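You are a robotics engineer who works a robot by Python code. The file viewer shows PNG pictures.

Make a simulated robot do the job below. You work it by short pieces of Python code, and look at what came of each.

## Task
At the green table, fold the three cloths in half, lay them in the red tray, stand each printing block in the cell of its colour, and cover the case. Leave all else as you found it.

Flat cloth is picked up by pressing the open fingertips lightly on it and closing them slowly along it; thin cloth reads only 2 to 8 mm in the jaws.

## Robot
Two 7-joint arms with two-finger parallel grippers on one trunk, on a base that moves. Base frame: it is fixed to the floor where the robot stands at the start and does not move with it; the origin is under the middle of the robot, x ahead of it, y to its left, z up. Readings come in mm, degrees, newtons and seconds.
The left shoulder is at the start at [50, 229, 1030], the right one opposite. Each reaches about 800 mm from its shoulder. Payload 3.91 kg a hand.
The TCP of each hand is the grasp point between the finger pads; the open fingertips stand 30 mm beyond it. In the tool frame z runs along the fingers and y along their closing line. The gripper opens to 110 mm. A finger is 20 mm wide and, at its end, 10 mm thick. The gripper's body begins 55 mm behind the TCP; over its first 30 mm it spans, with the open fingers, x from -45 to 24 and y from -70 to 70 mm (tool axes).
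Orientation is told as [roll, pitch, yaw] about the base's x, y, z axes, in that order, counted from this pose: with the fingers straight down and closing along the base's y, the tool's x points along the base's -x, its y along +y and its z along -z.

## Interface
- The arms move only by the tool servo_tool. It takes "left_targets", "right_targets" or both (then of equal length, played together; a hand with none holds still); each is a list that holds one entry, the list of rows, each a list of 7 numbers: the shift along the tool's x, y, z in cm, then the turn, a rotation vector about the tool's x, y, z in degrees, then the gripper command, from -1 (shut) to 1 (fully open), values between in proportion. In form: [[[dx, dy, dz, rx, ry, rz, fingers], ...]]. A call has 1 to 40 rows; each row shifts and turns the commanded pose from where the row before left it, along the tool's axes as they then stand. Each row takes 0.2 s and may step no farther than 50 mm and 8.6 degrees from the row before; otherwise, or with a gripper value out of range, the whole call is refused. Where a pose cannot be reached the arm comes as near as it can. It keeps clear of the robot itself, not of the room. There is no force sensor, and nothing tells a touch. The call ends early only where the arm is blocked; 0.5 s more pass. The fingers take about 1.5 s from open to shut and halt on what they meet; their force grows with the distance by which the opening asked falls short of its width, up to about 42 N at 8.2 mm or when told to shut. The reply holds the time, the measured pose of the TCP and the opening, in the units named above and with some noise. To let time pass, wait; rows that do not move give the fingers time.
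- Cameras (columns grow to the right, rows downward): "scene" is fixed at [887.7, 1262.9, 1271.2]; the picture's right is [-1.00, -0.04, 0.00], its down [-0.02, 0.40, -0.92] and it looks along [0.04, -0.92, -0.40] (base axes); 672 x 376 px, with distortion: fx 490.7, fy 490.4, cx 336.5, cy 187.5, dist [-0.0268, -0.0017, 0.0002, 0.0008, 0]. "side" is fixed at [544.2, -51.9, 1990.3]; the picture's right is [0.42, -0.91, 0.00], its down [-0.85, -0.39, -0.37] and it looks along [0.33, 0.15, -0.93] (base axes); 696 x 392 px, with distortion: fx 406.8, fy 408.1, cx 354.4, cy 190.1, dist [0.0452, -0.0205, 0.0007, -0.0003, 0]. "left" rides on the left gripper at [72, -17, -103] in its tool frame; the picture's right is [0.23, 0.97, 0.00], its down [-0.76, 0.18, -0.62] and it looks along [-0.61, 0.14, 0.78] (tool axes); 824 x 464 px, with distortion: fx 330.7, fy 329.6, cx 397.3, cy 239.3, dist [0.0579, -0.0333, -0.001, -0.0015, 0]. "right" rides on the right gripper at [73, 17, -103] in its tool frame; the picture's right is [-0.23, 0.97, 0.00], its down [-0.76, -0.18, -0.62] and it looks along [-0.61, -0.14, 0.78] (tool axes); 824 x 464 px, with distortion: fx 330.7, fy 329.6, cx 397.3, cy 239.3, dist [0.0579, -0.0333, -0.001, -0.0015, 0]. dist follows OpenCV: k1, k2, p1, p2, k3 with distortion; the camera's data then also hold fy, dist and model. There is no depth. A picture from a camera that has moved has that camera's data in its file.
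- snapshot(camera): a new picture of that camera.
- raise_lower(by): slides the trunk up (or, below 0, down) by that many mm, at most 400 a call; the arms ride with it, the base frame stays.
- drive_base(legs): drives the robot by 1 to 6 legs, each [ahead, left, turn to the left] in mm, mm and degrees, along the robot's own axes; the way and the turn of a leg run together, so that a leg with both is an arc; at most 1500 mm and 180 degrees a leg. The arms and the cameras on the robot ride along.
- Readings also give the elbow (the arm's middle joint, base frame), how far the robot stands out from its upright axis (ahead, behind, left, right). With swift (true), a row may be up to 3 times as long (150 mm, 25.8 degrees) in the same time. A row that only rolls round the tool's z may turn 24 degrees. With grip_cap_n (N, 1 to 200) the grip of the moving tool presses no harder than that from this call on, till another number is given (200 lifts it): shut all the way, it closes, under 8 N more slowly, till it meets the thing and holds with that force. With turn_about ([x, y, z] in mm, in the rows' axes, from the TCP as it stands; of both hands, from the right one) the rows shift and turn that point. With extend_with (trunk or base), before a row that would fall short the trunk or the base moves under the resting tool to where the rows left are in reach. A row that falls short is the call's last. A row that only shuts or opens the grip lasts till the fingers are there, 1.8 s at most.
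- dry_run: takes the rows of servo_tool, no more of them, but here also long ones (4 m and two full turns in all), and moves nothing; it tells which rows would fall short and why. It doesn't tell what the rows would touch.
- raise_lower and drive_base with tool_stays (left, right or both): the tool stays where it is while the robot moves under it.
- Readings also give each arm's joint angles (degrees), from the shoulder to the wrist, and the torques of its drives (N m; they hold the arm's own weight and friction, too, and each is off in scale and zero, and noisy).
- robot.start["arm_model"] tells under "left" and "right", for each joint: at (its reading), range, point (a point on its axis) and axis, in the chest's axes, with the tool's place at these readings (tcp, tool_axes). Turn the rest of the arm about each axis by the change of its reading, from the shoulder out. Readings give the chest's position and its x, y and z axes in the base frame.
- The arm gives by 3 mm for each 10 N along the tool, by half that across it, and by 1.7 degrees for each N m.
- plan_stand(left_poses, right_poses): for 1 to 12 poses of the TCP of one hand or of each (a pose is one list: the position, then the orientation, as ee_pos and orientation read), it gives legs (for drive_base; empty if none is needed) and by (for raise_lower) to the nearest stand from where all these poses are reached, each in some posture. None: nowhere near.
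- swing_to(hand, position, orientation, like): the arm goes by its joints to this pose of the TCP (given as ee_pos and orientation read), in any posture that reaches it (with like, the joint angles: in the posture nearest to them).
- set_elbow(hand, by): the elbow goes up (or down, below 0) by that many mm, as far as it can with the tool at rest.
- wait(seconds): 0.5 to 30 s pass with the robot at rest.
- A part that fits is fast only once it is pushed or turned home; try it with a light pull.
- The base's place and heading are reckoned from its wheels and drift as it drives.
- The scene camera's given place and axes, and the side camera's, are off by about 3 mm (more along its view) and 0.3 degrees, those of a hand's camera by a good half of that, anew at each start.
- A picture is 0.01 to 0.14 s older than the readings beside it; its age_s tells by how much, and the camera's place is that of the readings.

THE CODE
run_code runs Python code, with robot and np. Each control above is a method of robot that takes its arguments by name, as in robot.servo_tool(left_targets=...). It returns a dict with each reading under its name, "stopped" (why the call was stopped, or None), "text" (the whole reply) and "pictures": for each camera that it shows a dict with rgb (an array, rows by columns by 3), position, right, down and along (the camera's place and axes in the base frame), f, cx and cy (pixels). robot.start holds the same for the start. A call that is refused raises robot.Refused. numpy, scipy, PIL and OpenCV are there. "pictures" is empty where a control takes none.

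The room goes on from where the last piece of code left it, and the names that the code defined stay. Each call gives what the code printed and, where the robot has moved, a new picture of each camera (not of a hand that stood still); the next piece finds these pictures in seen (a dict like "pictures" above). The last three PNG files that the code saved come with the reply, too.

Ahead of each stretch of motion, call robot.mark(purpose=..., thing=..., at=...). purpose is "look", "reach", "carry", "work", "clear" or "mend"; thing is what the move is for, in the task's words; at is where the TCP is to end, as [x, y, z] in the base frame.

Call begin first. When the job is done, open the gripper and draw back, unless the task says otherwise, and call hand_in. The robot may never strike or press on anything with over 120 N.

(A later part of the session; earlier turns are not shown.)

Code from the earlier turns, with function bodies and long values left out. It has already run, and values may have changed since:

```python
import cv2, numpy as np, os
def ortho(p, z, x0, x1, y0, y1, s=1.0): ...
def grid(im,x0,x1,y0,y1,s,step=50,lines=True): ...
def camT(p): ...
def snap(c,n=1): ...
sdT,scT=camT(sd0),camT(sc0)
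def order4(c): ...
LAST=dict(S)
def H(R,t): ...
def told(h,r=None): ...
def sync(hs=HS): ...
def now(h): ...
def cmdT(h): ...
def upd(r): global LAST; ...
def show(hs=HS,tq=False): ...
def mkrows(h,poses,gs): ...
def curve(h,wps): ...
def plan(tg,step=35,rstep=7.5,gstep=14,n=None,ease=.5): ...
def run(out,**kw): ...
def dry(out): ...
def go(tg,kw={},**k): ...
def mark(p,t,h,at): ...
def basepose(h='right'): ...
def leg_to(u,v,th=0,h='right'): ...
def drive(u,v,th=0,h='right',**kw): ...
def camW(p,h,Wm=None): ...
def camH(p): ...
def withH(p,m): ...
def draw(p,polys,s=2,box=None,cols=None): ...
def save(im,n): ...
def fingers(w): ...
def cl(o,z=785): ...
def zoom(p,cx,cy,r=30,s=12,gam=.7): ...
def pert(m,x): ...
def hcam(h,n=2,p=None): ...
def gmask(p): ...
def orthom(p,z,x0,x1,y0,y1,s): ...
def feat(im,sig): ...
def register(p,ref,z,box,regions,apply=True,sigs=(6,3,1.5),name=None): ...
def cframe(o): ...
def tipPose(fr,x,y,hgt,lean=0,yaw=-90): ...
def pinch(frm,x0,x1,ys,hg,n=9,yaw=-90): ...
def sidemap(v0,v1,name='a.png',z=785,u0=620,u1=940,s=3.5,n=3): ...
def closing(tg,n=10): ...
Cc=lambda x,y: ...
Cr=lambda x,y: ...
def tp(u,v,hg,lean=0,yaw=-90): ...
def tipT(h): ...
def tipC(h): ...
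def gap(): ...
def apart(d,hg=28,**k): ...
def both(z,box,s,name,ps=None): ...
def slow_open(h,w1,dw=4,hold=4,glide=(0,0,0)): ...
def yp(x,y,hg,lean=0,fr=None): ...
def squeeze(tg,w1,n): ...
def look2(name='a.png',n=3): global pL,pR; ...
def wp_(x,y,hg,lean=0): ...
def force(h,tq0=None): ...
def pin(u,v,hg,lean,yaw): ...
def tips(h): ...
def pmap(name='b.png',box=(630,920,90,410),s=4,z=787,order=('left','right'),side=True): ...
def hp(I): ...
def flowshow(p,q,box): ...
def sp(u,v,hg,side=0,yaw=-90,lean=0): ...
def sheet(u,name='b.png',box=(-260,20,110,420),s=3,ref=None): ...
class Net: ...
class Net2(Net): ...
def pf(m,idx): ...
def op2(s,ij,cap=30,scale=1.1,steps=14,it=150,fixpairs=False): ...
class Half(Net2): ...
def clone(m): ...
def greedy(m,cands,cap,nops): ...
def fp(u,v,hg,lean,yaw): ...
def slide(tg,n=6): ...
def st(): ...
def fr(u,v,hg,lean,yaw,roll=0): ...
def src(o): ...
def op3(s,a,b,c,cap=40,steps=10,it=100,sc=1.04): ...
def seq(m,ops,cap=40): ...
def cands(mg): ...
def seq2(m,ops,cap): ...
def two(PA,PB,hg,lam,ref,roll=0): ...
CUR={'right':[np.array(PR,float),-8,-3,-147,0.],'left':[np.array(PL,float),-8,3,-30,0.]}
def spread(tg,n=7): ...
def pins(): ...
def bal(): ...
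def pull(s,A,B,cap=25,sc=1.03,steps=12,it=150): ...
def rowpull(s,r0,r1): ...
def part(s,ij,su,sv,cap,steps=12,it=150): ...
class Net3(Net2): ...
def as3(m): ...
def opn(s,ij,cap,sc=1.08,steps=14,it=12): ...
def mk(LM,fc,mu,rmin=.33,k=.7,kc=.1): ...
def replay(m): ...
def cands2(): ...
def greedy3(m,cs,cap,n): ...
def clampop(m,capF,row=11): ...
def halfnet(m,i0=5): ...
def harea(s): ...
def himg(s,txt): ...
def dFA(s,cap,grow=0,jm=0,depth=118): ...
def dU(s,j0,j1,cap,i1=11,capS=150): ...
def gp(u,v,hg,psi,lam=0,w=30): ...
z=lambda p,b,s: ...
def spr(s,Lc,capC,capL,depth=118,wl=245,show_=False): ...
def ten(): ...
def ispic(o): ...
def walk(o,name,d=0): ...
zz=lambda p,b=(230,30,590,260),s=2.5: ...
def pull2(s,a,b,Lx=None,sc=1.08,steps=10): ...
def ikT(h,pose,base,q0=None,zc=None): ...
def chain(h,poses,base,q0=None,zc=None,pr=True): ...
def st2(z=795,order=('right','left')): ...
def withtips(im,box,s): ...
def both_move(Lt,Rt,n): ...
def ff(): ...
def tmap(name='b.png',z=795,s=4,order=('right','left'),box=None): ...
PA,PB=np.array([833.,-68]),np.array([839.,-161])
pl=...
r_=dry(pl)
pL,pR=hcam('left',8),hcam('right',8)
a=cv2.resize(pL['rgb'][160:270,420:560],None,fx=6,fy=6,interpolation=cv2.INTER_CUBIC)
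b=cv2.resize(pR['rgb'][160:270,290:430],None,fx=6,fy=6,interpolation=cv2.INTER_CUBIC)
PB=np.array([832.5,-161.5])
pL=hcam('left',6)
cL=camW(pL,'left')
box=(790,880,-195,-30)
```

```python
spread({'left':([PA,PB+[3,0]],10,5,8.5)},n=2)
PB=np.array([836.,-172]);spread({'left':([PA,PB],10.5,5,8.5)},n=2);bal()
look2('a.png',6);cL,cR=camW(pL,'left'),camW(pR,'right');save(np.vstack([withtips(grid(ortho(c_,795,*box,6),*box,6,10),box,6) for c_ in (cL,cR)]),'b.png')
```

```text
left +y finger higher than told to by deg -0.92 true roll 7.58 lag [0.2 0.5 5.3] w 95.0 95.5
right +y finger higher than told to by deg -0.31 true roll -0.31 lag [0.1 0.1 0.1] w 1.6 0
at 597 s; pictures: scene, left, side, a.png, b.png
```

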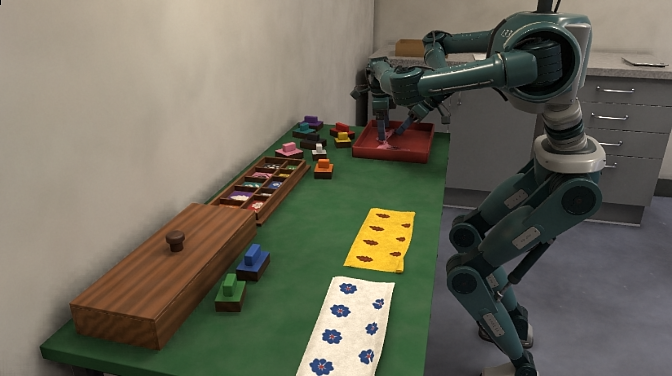

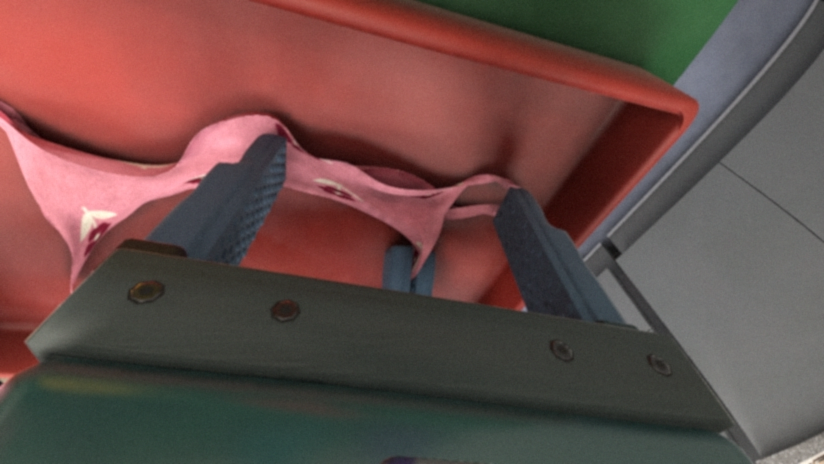

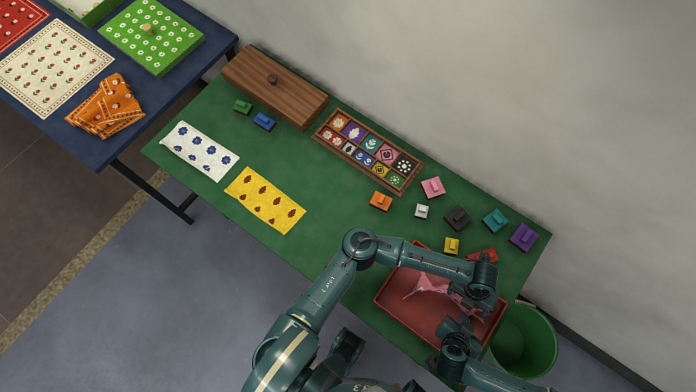

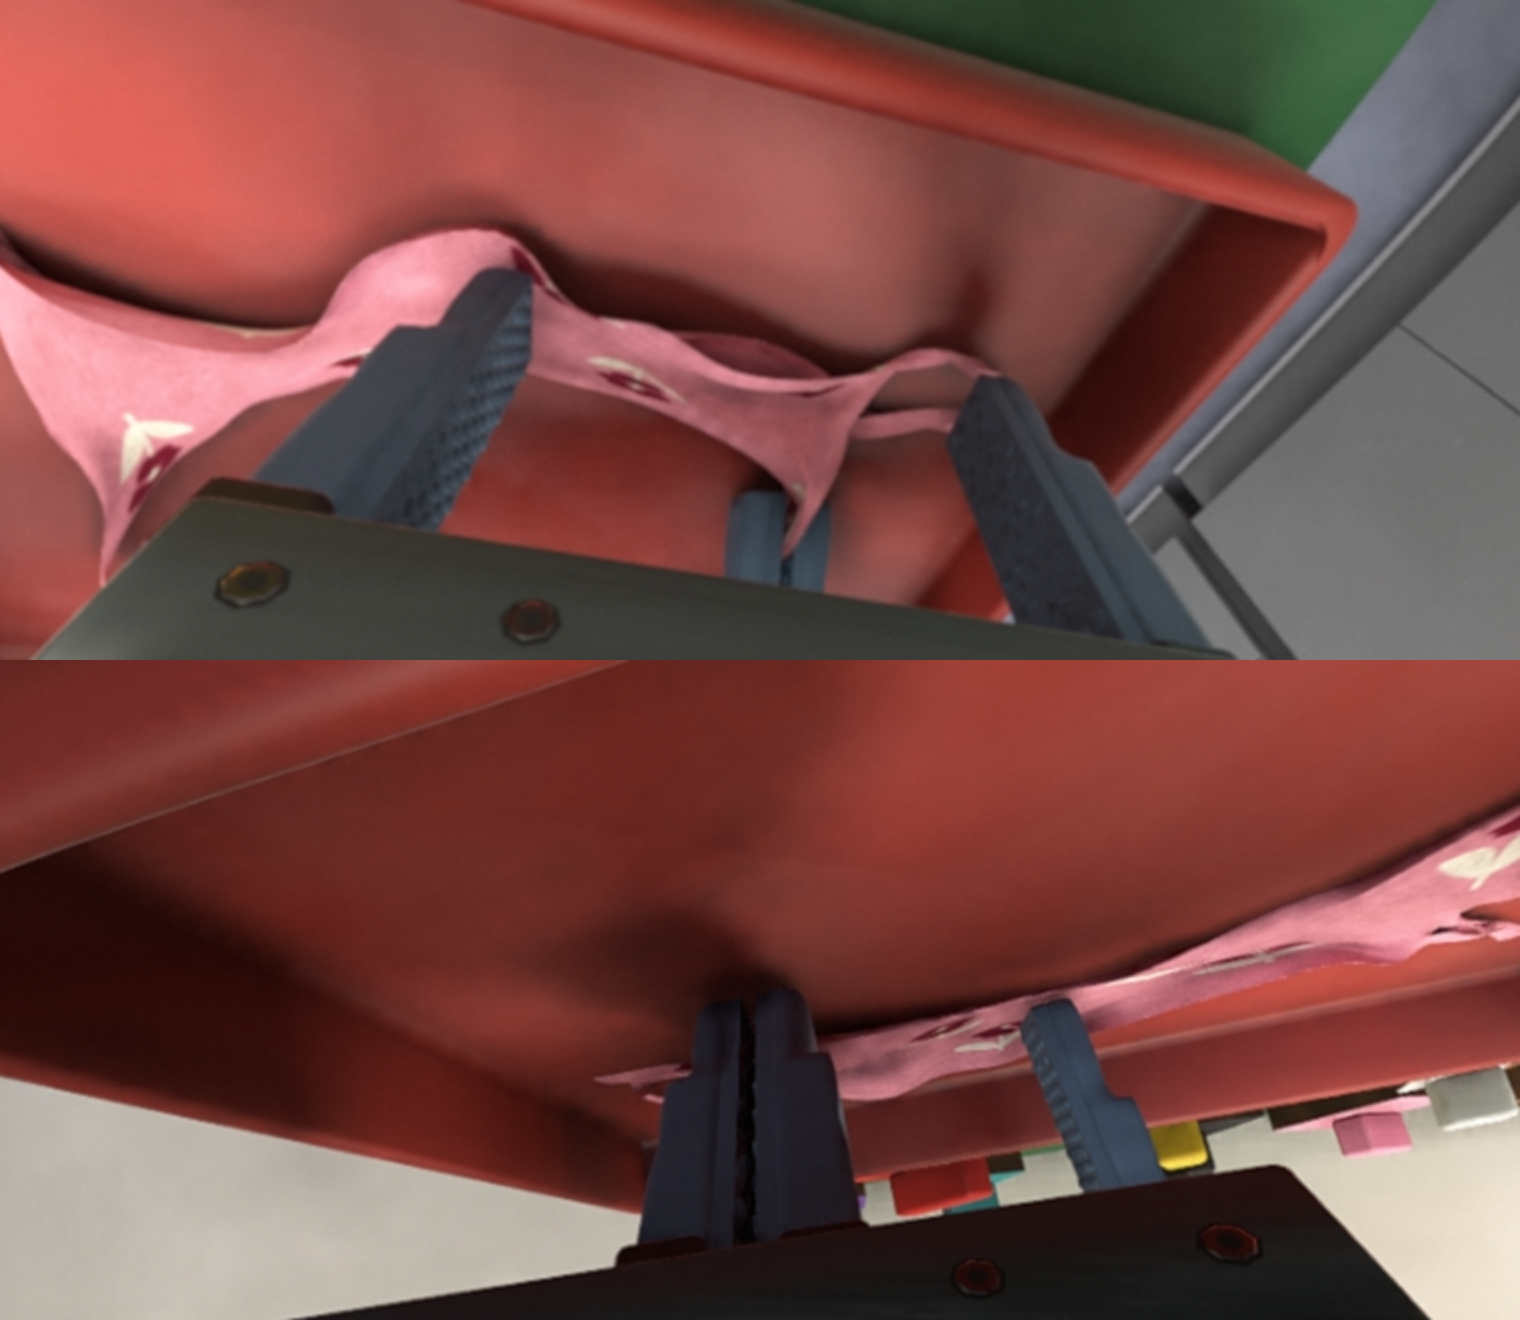

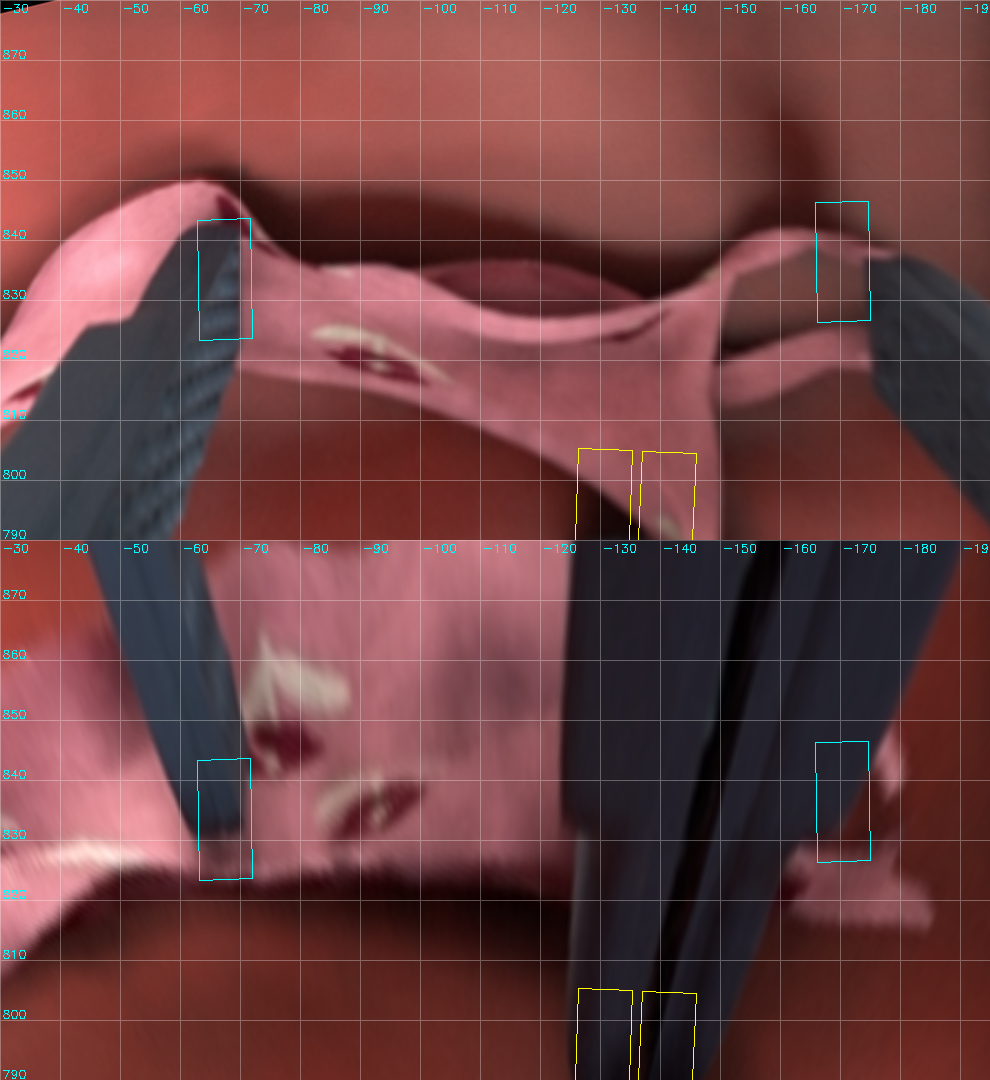

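```python
PB=np.array([831.,-172.5])
both_move(([PA,PB],10.5,1,8),gp(799,-136,9,-1,44,0),3)
PB=np.array([831.,-170])
spread({'left':([PA,PB],4,0.5,0)},n=3);spread({'left':([PA,PB],-10,0,0)},n=2);bal();ff()
slide({'right':gp(780,-142,9.5,4,33,0)},n=4);bal();ff()
look2('a.png',6);cL,cR=camW(pL,'left'),camW(pR,'right');box=(770,880,-195,-30);save(withtips(grid(ortho(cL,794,*box,6),*box,6,10),box,6),'b.png')
```

```text
left +y finger higher than told to by deg -0.30 true roll -0.30 lag [ 0.4 -1.5 18.6] w 94.3 93.5
right +y finger higher than told to by deg -0.22 true roll -0.22 lag [-1.3  0.4  0. ] w 1.6 0
FL [-3.1  4.7 38.2] FR [ 1.3 -0.7  0. ] wR 1.6
left +y finger higher than told to by deg -0.30 true roll -0.30 lag [ 0.3 -1.8 18.7] w 93.8 93.5
right +y finger higher than told to by deg 0.17 true roll 0.17 lag [-0.3  0.8  0.7] w 1.6 0
FL [-4.2  4.3 38.6] FR [ 3.9  2.4 -0.7] wR 1.6
at 604 s; pictures: scene, right, left, side, a.png, b.png
```

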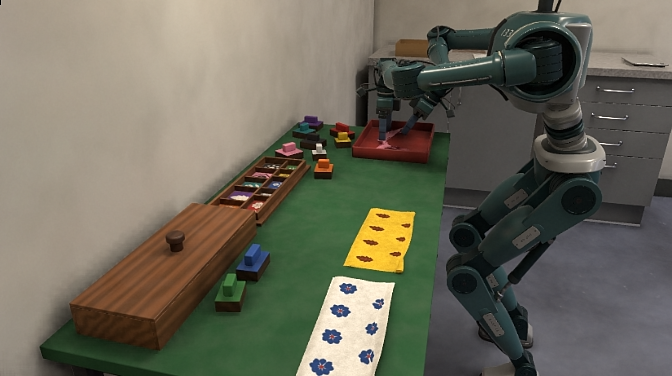

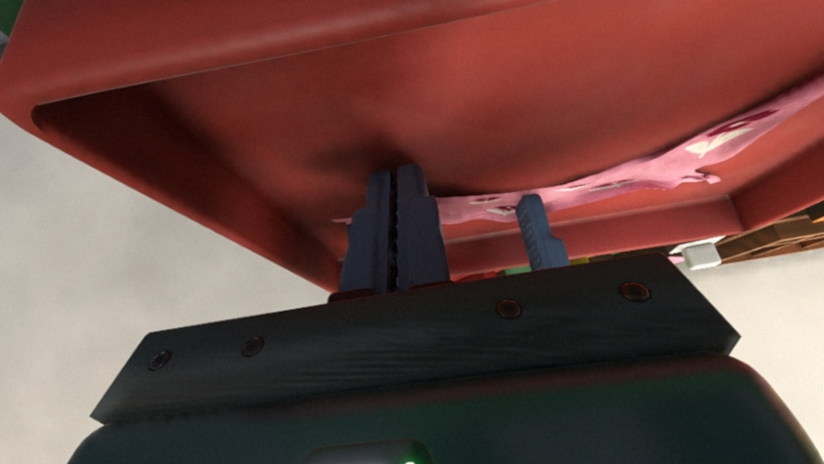

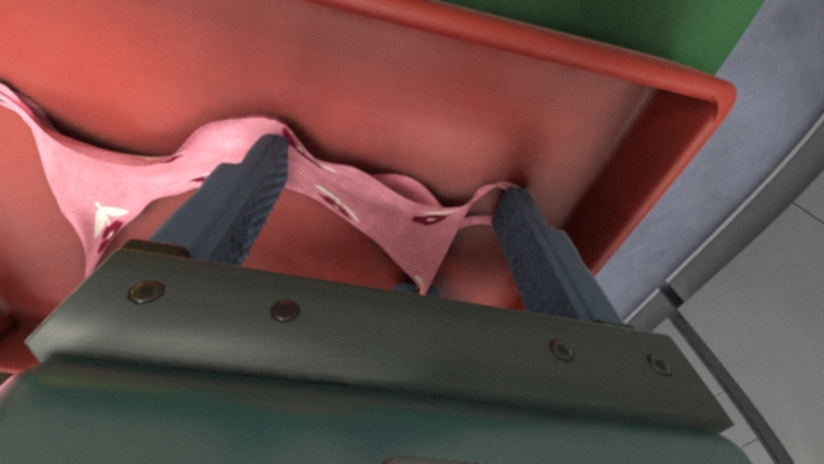

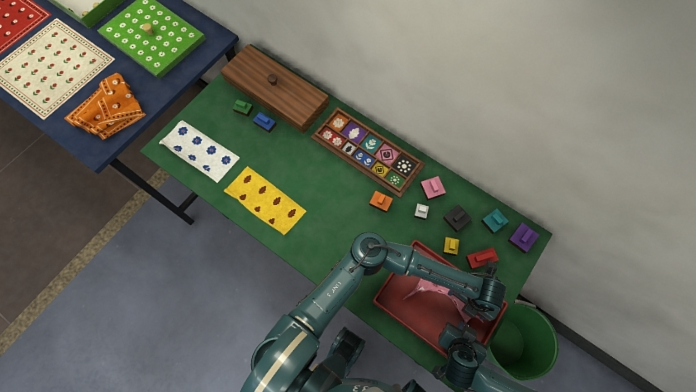

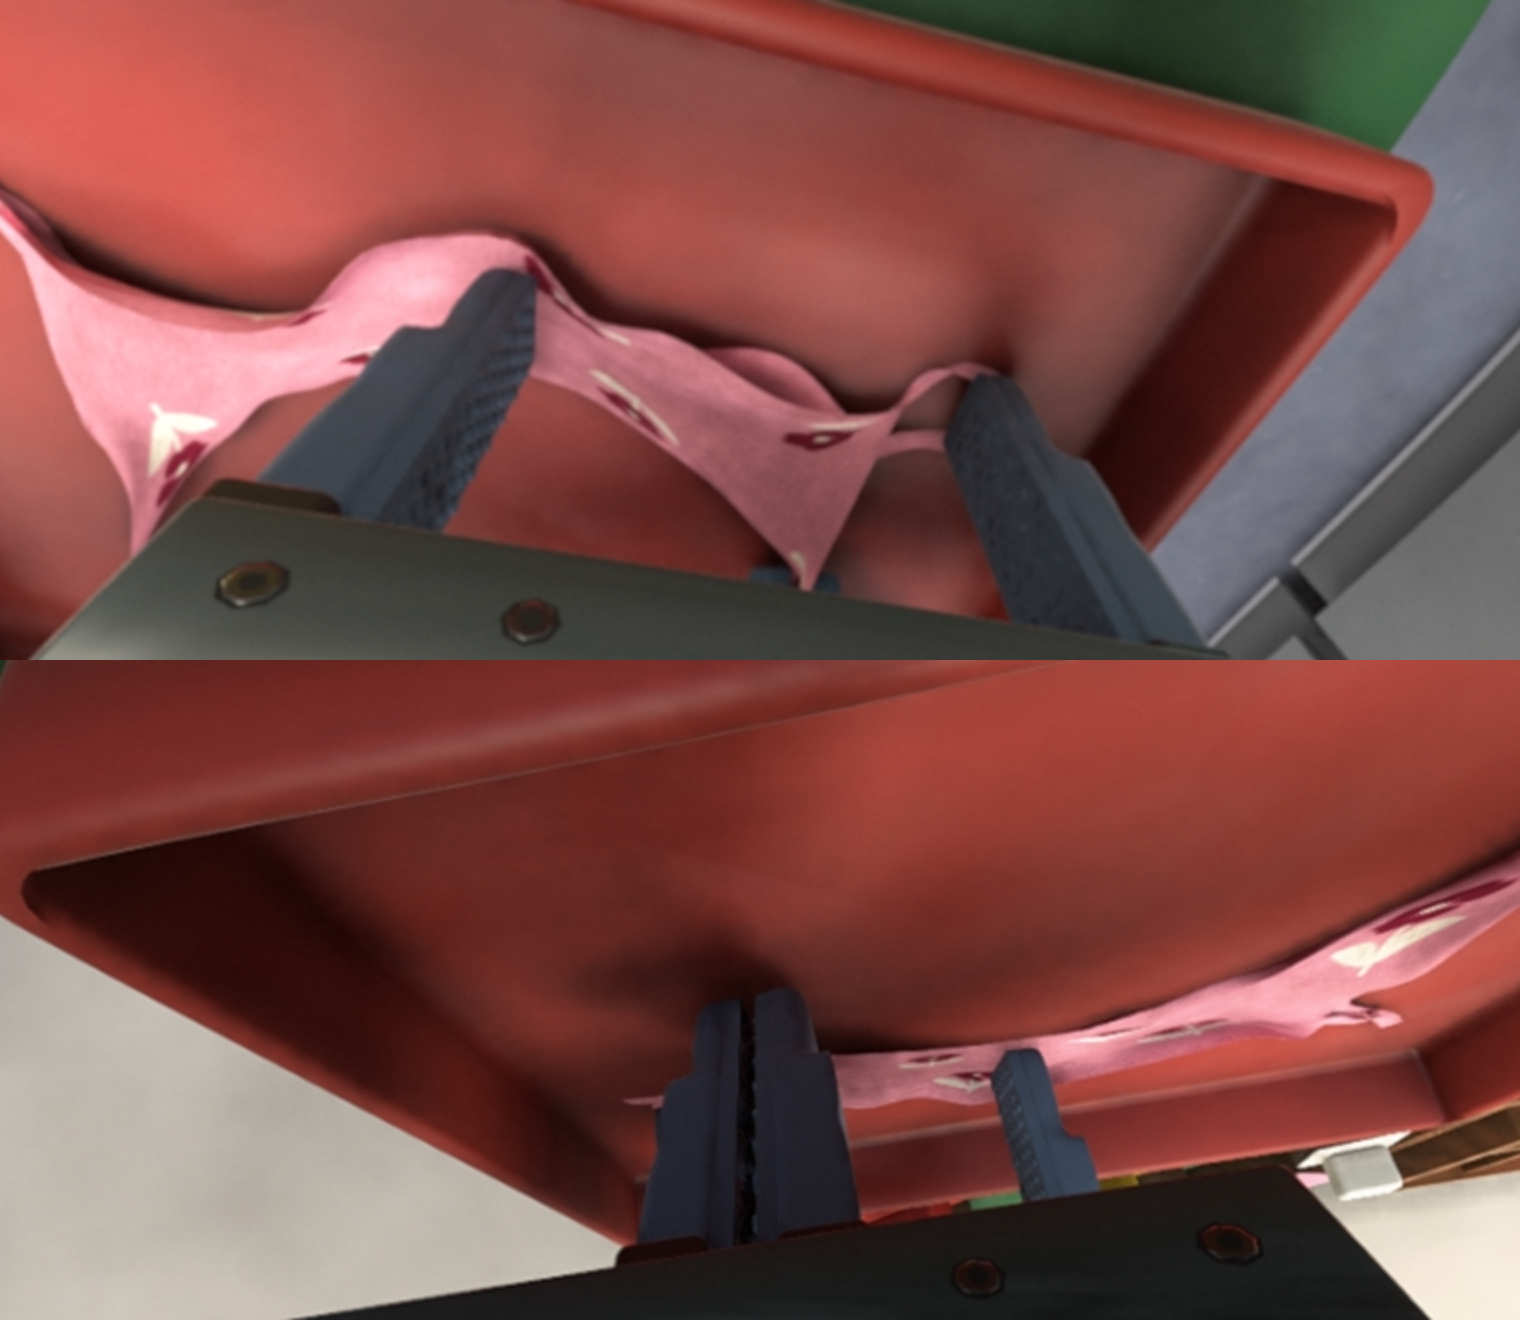

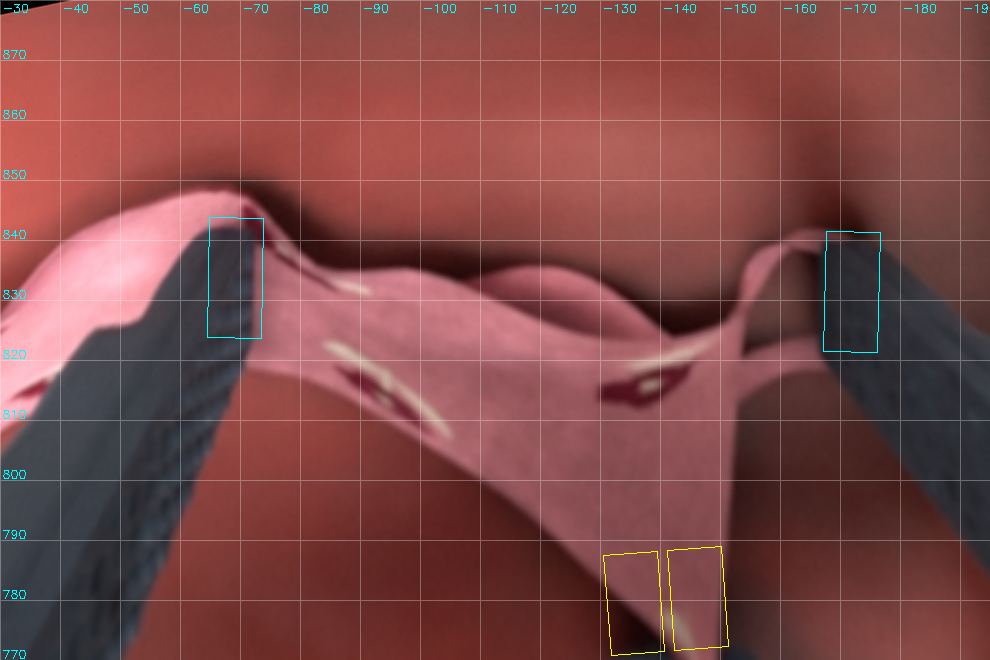

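```python
slide({'right':gp(755,-152,10,12,22,0)},n=4);bal();ff();pL=hcam('left',4);m1=withtips(grid(ortho(camW(pL,'left'),794,*box,5),*box,5,10),box,5)
slide({'right':gp(735,-162,10,18,14,0)},n=3);bal();ff();look2('a.png',4);m2=withtips(grid(ortho(camW(pL,'left'),794,*box,5),*box,5,10),box,5)
save(np.vstack([m1,m2]),'b.png')
```

```text
left +y finger higher than told to by deg -0.20 true roll -0.20 lag [-1.4 -3.5 18.7] w 92.7 93.5
right +y finger higher than told to by deg 0.37 true roll 0.37 lag [3.3 2.6 2.2] w 1.6 0
FL [-8.2  2.  39.2] FR [10.9  5.9 -2. ] wR 1.6
left +y finger higher than told to by deg -0.20 true roll -0.20 lag [-3.6 -5.3 18.8] w 92.2 93.5
right +y finger higher than told to by deg 0.39 true roll 0.39 lag [5.8 3.5 2.2] w 1.6 0
FL [-10.5  -1.1  38.2] FR [15.7 10.7 -3.7] wR 1.6
at 610 s; pictures: scene, right, left, side, a.png, b.png
```

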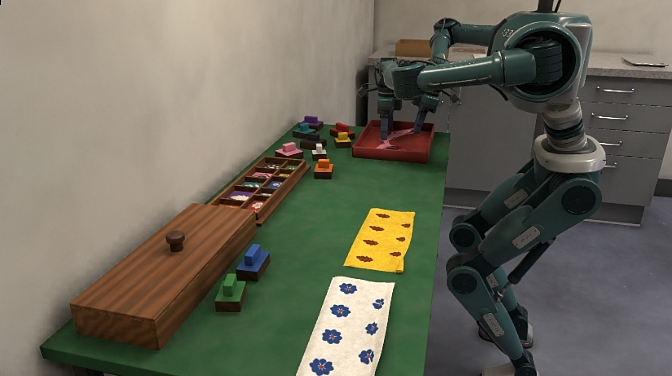

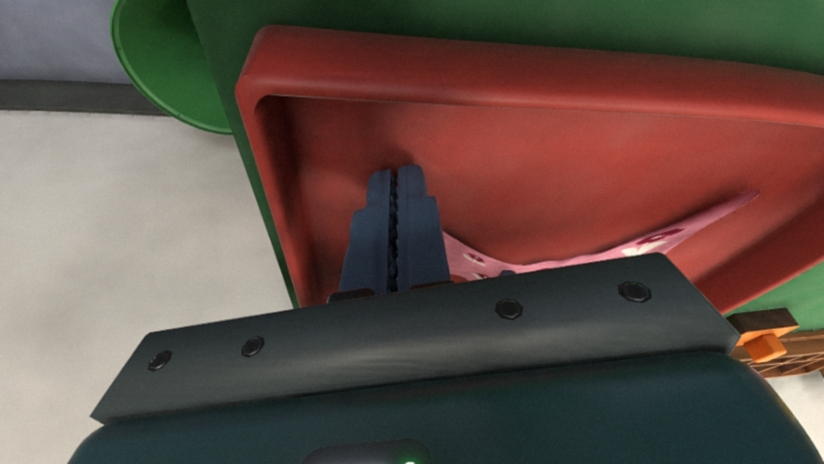

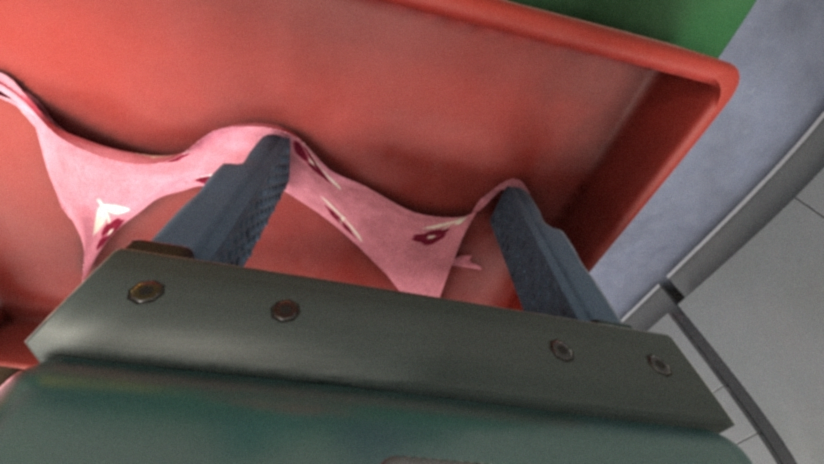

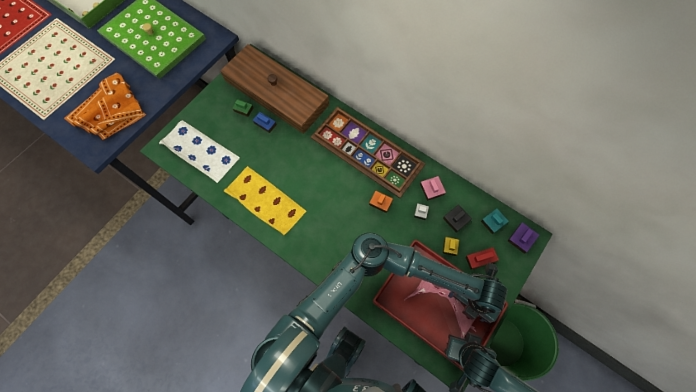

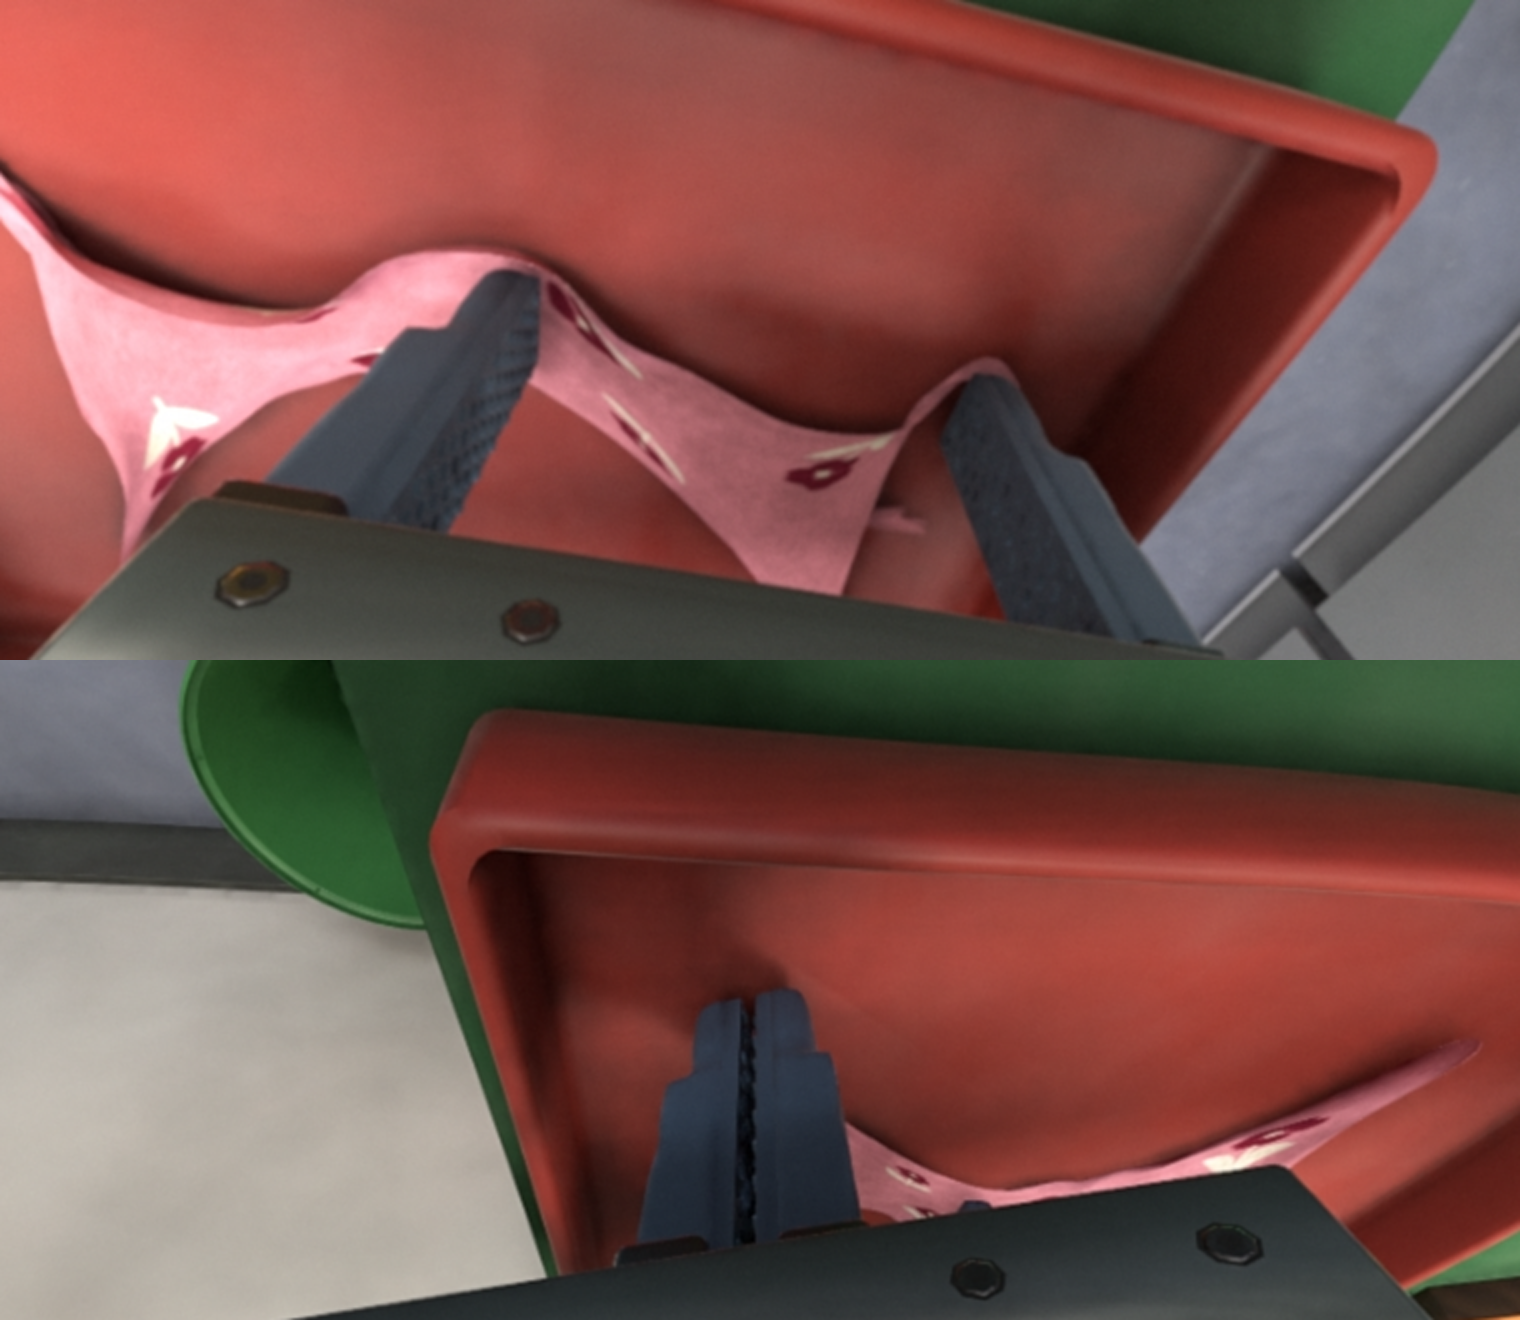

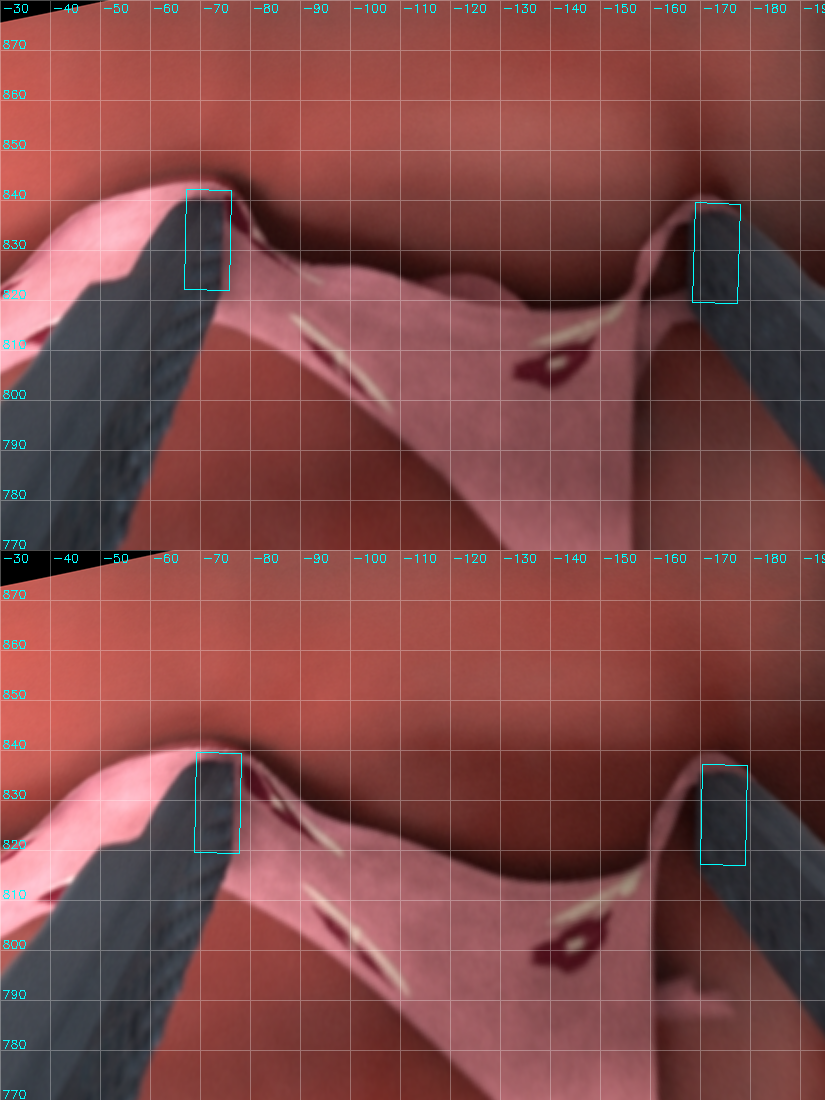

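```python
spread({'left':([PA+[2,2],PB+[2,2]],-13,0,0)},n=1)
slide({'right':gp(712,-176,10,22,10,0)},n=4);bal();ff();print(tips('right')[0].mean(0)/2+tips('right')[1].mean(0)/2)
slide({'right':gp(730,-167,10,22,14,0)},n=3);bal();ff();print(tips('right')[0].mean(0)/2+tips('right')[1].mean(0)/2)
look2('a.png',4);tmap()
b_=(650,930,-240,130);cS=camT(snap('side',6));save(np.hstack([grid(ortho(c_,815,*b_,2.4),*b_,2.4,20) for c_ in (sdT,cS)]),'c.png')
```

```text
left +y finger higher than told to by deg -0.10 true roll -0.10 lag [-7.2 -9.1 21.6] w 91.8 93.5
right +y finger higher than told to by deg 0.59 true roll 0.59 lag [8.3 4.5 2.9] w 1.6 0
FL [-18.3  -5.2  43.6] FR [21.6 14.4 -4.4] wR 1.6
[ 721.3 -170.8  799.8]
left +y finger higher than told to by deg -0.20 true roll -0.20 lag [-6.4 -8.6 21.6] w 92.2 93.5
right +y finger higher than told to by deg -0.10 true roll -0.10 lag [-1.   0.7  2.4] w 1.6 0
FL [-14.3  -3.7  42.1] FR [3.7 1.1 1.5] wR 1.6
[ 729.2 -166.3  799.9]
at 616 s; pictures: scene, right, side, a.png, b.png, c.png
```

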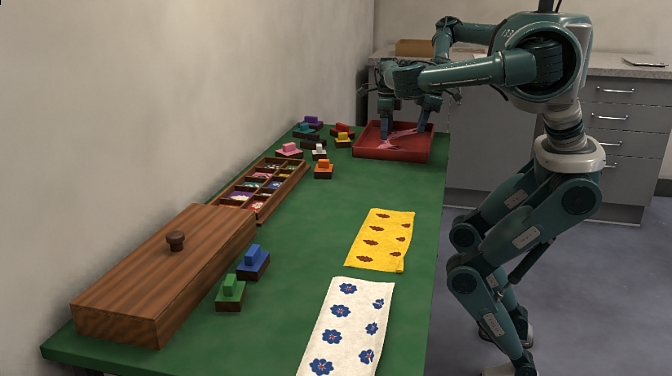

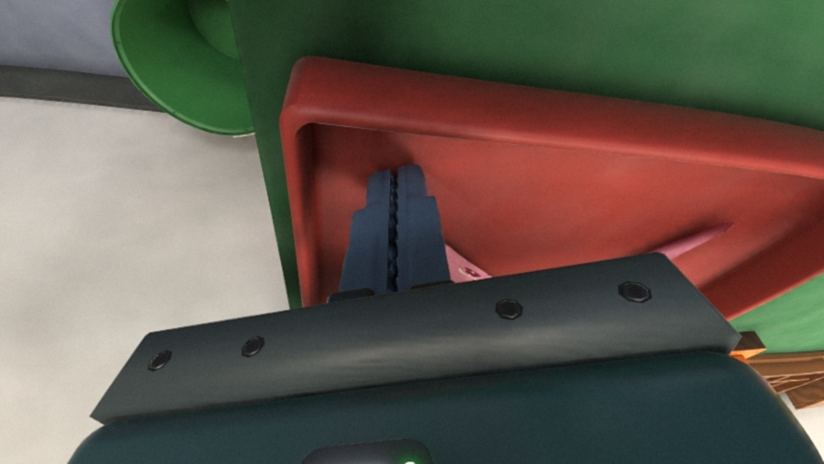

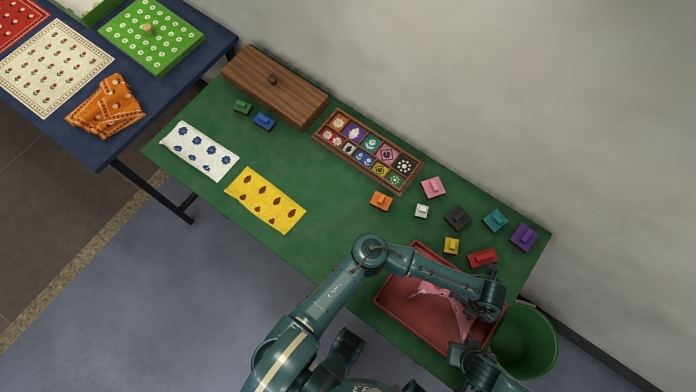

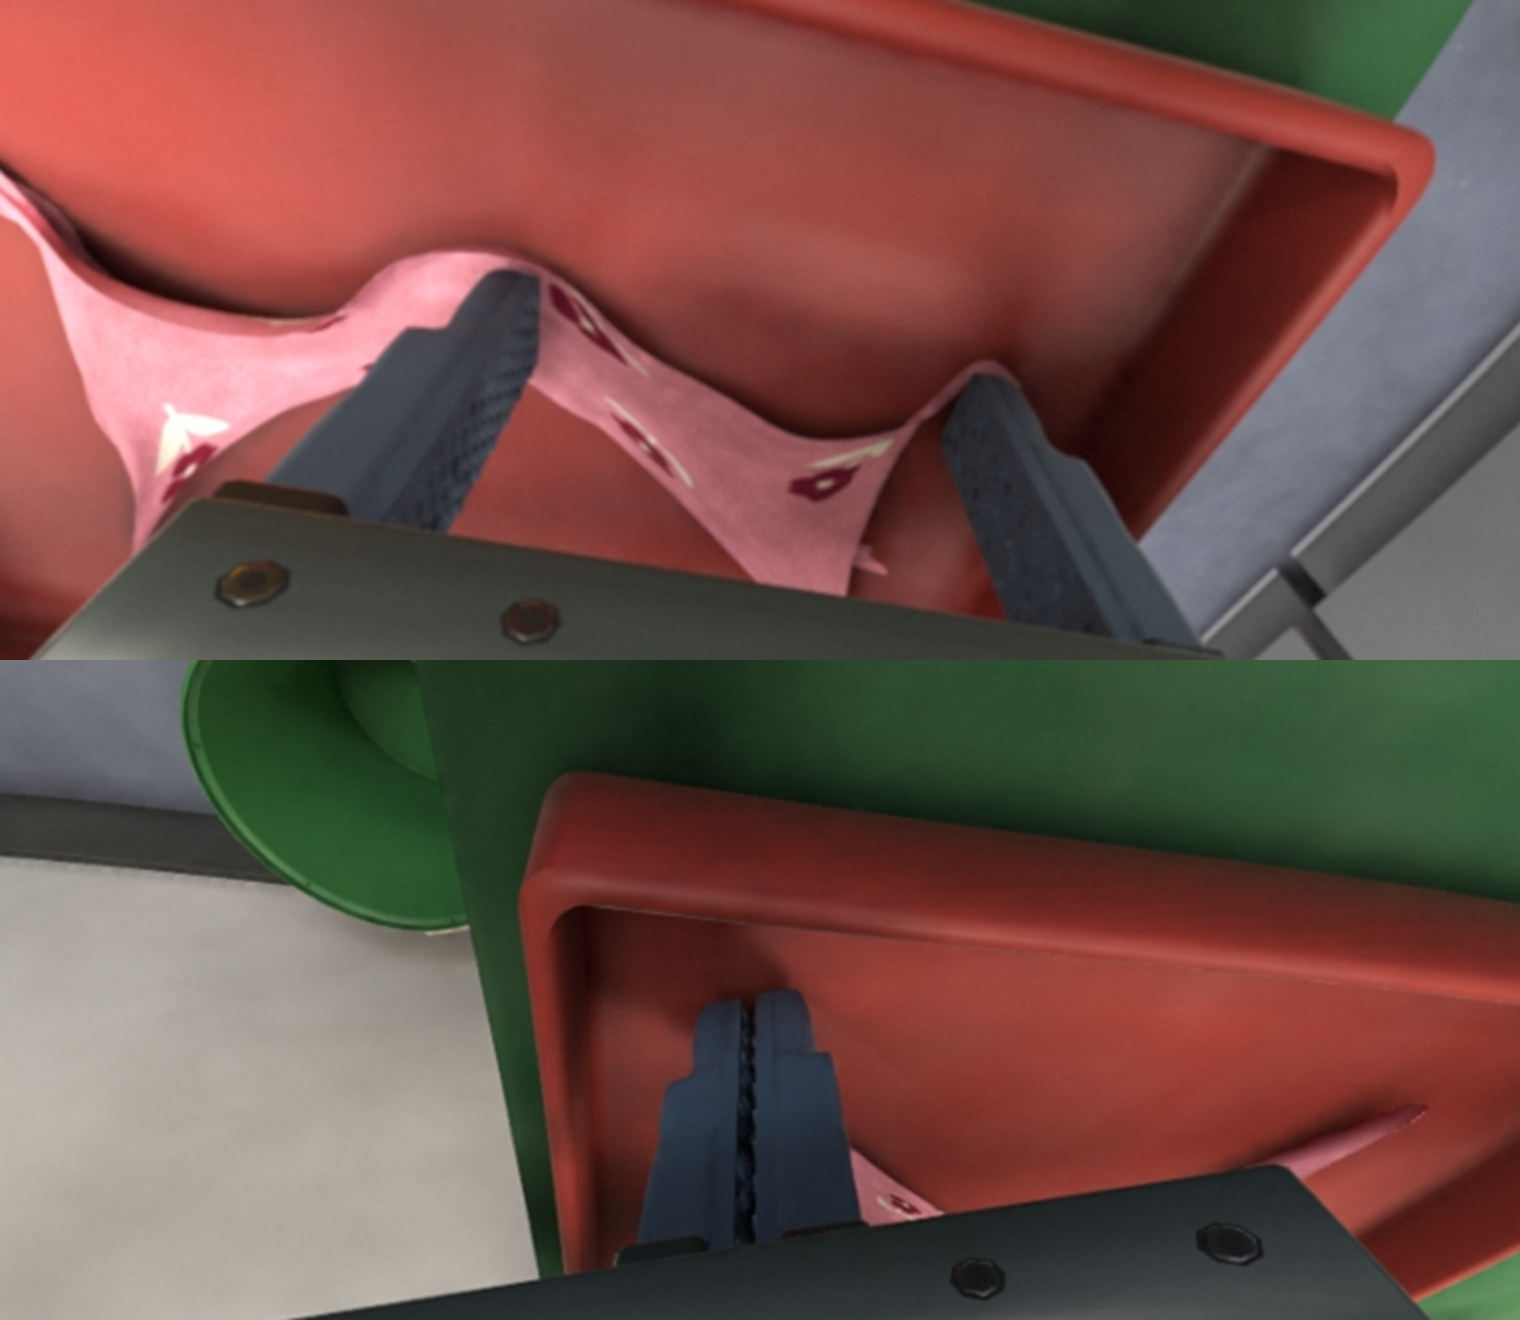

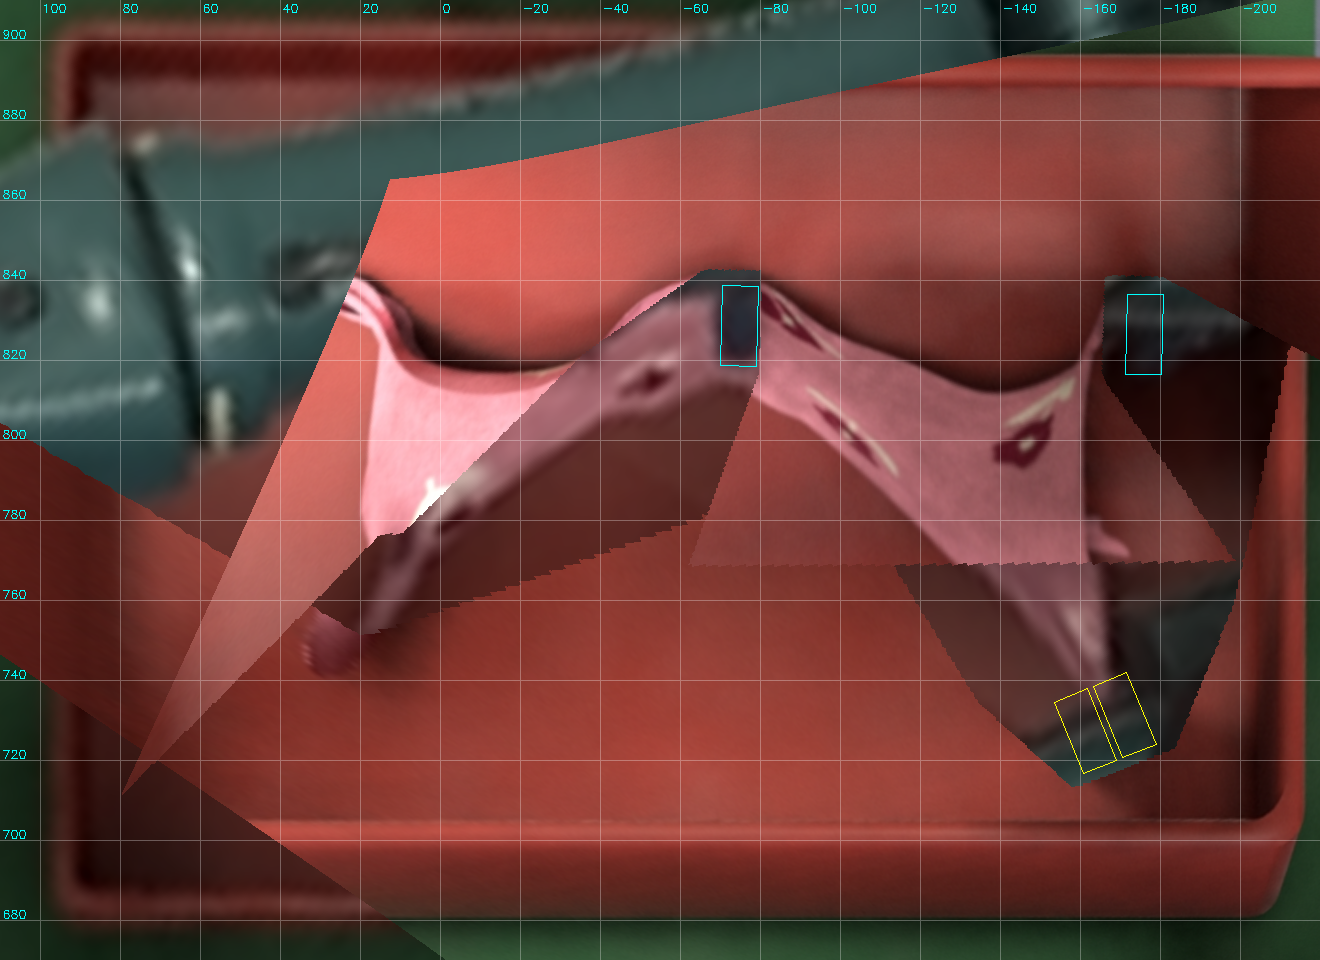

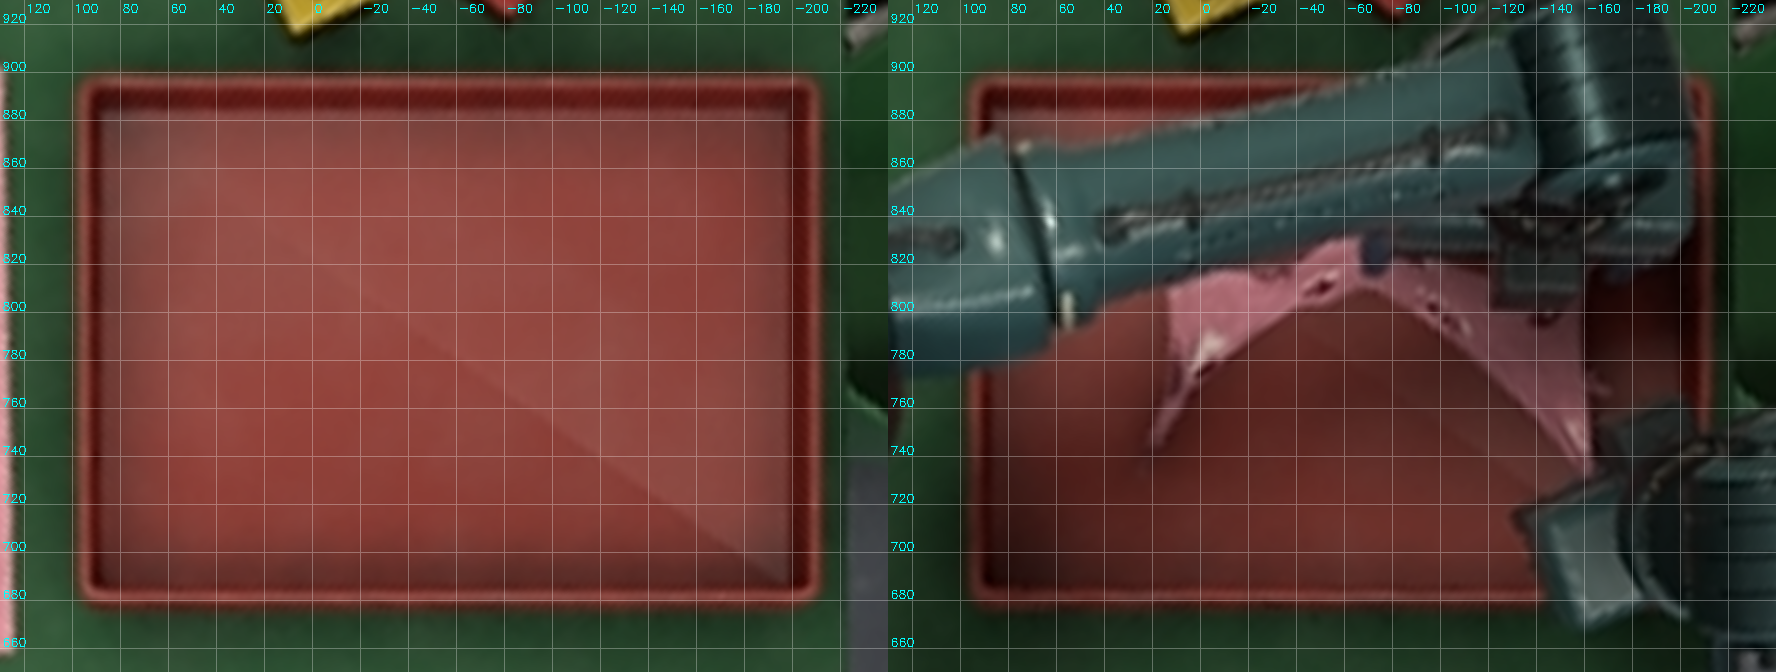

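```python
mark('clear','pink cloth','right',gp(728,-168,36,15,10)[0])
both_move(([PA+[-4,-6],PB+[-4,-6]],10,0,0),gp(729,-167,9.5,22,14,12),3)
L=[gp(830,-123,38,-178,2,92),gp(825,-55,50,-155,0,90),gp(800,15,48,-112,0,88),gp(790,28,40,-90,0,86)]
R=[gp(725,-169,36,20,12,18),gp(728,-170,50,-8,6,24),gp(748,-170,48,-68,0,32),gp(760,-168,34,-105,0,36)]
pl=plan({'left':L,'right':R},step=30,rstep=8);r_=dry(pl);mark('mend','pink cloth','right',R[-1][0])
if 'every row' in r_['text']: run(pl)
show();look2('a.png',5);tmap(z=795)
```

```text
20 rows: every row is in reach
left T [790.4  27.8 854.3] rpy [  0.2  -0.1 -90. ] lag [ 0.4 -0.2 -0.7] w 86.5 q [ 76.4  31.  -82.9 108.   78.7 -93.4 -13.2] elb [ 702.  315. 1030.] 
right T [ 760.7 -168.8  848.7] rpy [  -0.2   -0.1 -104.9] lag [ 0.7 -0.8 -0.3] w 36.3 q [  91.2   37.7 -101.8  116.9  -94.    79.9    4.2] elb [ 687. -455. 1093.] 
t 623.1 chest [ 380.7  -50.9 1092.5]
at 623 s; pictures: scene, right, left, side, a.png, b.png
```

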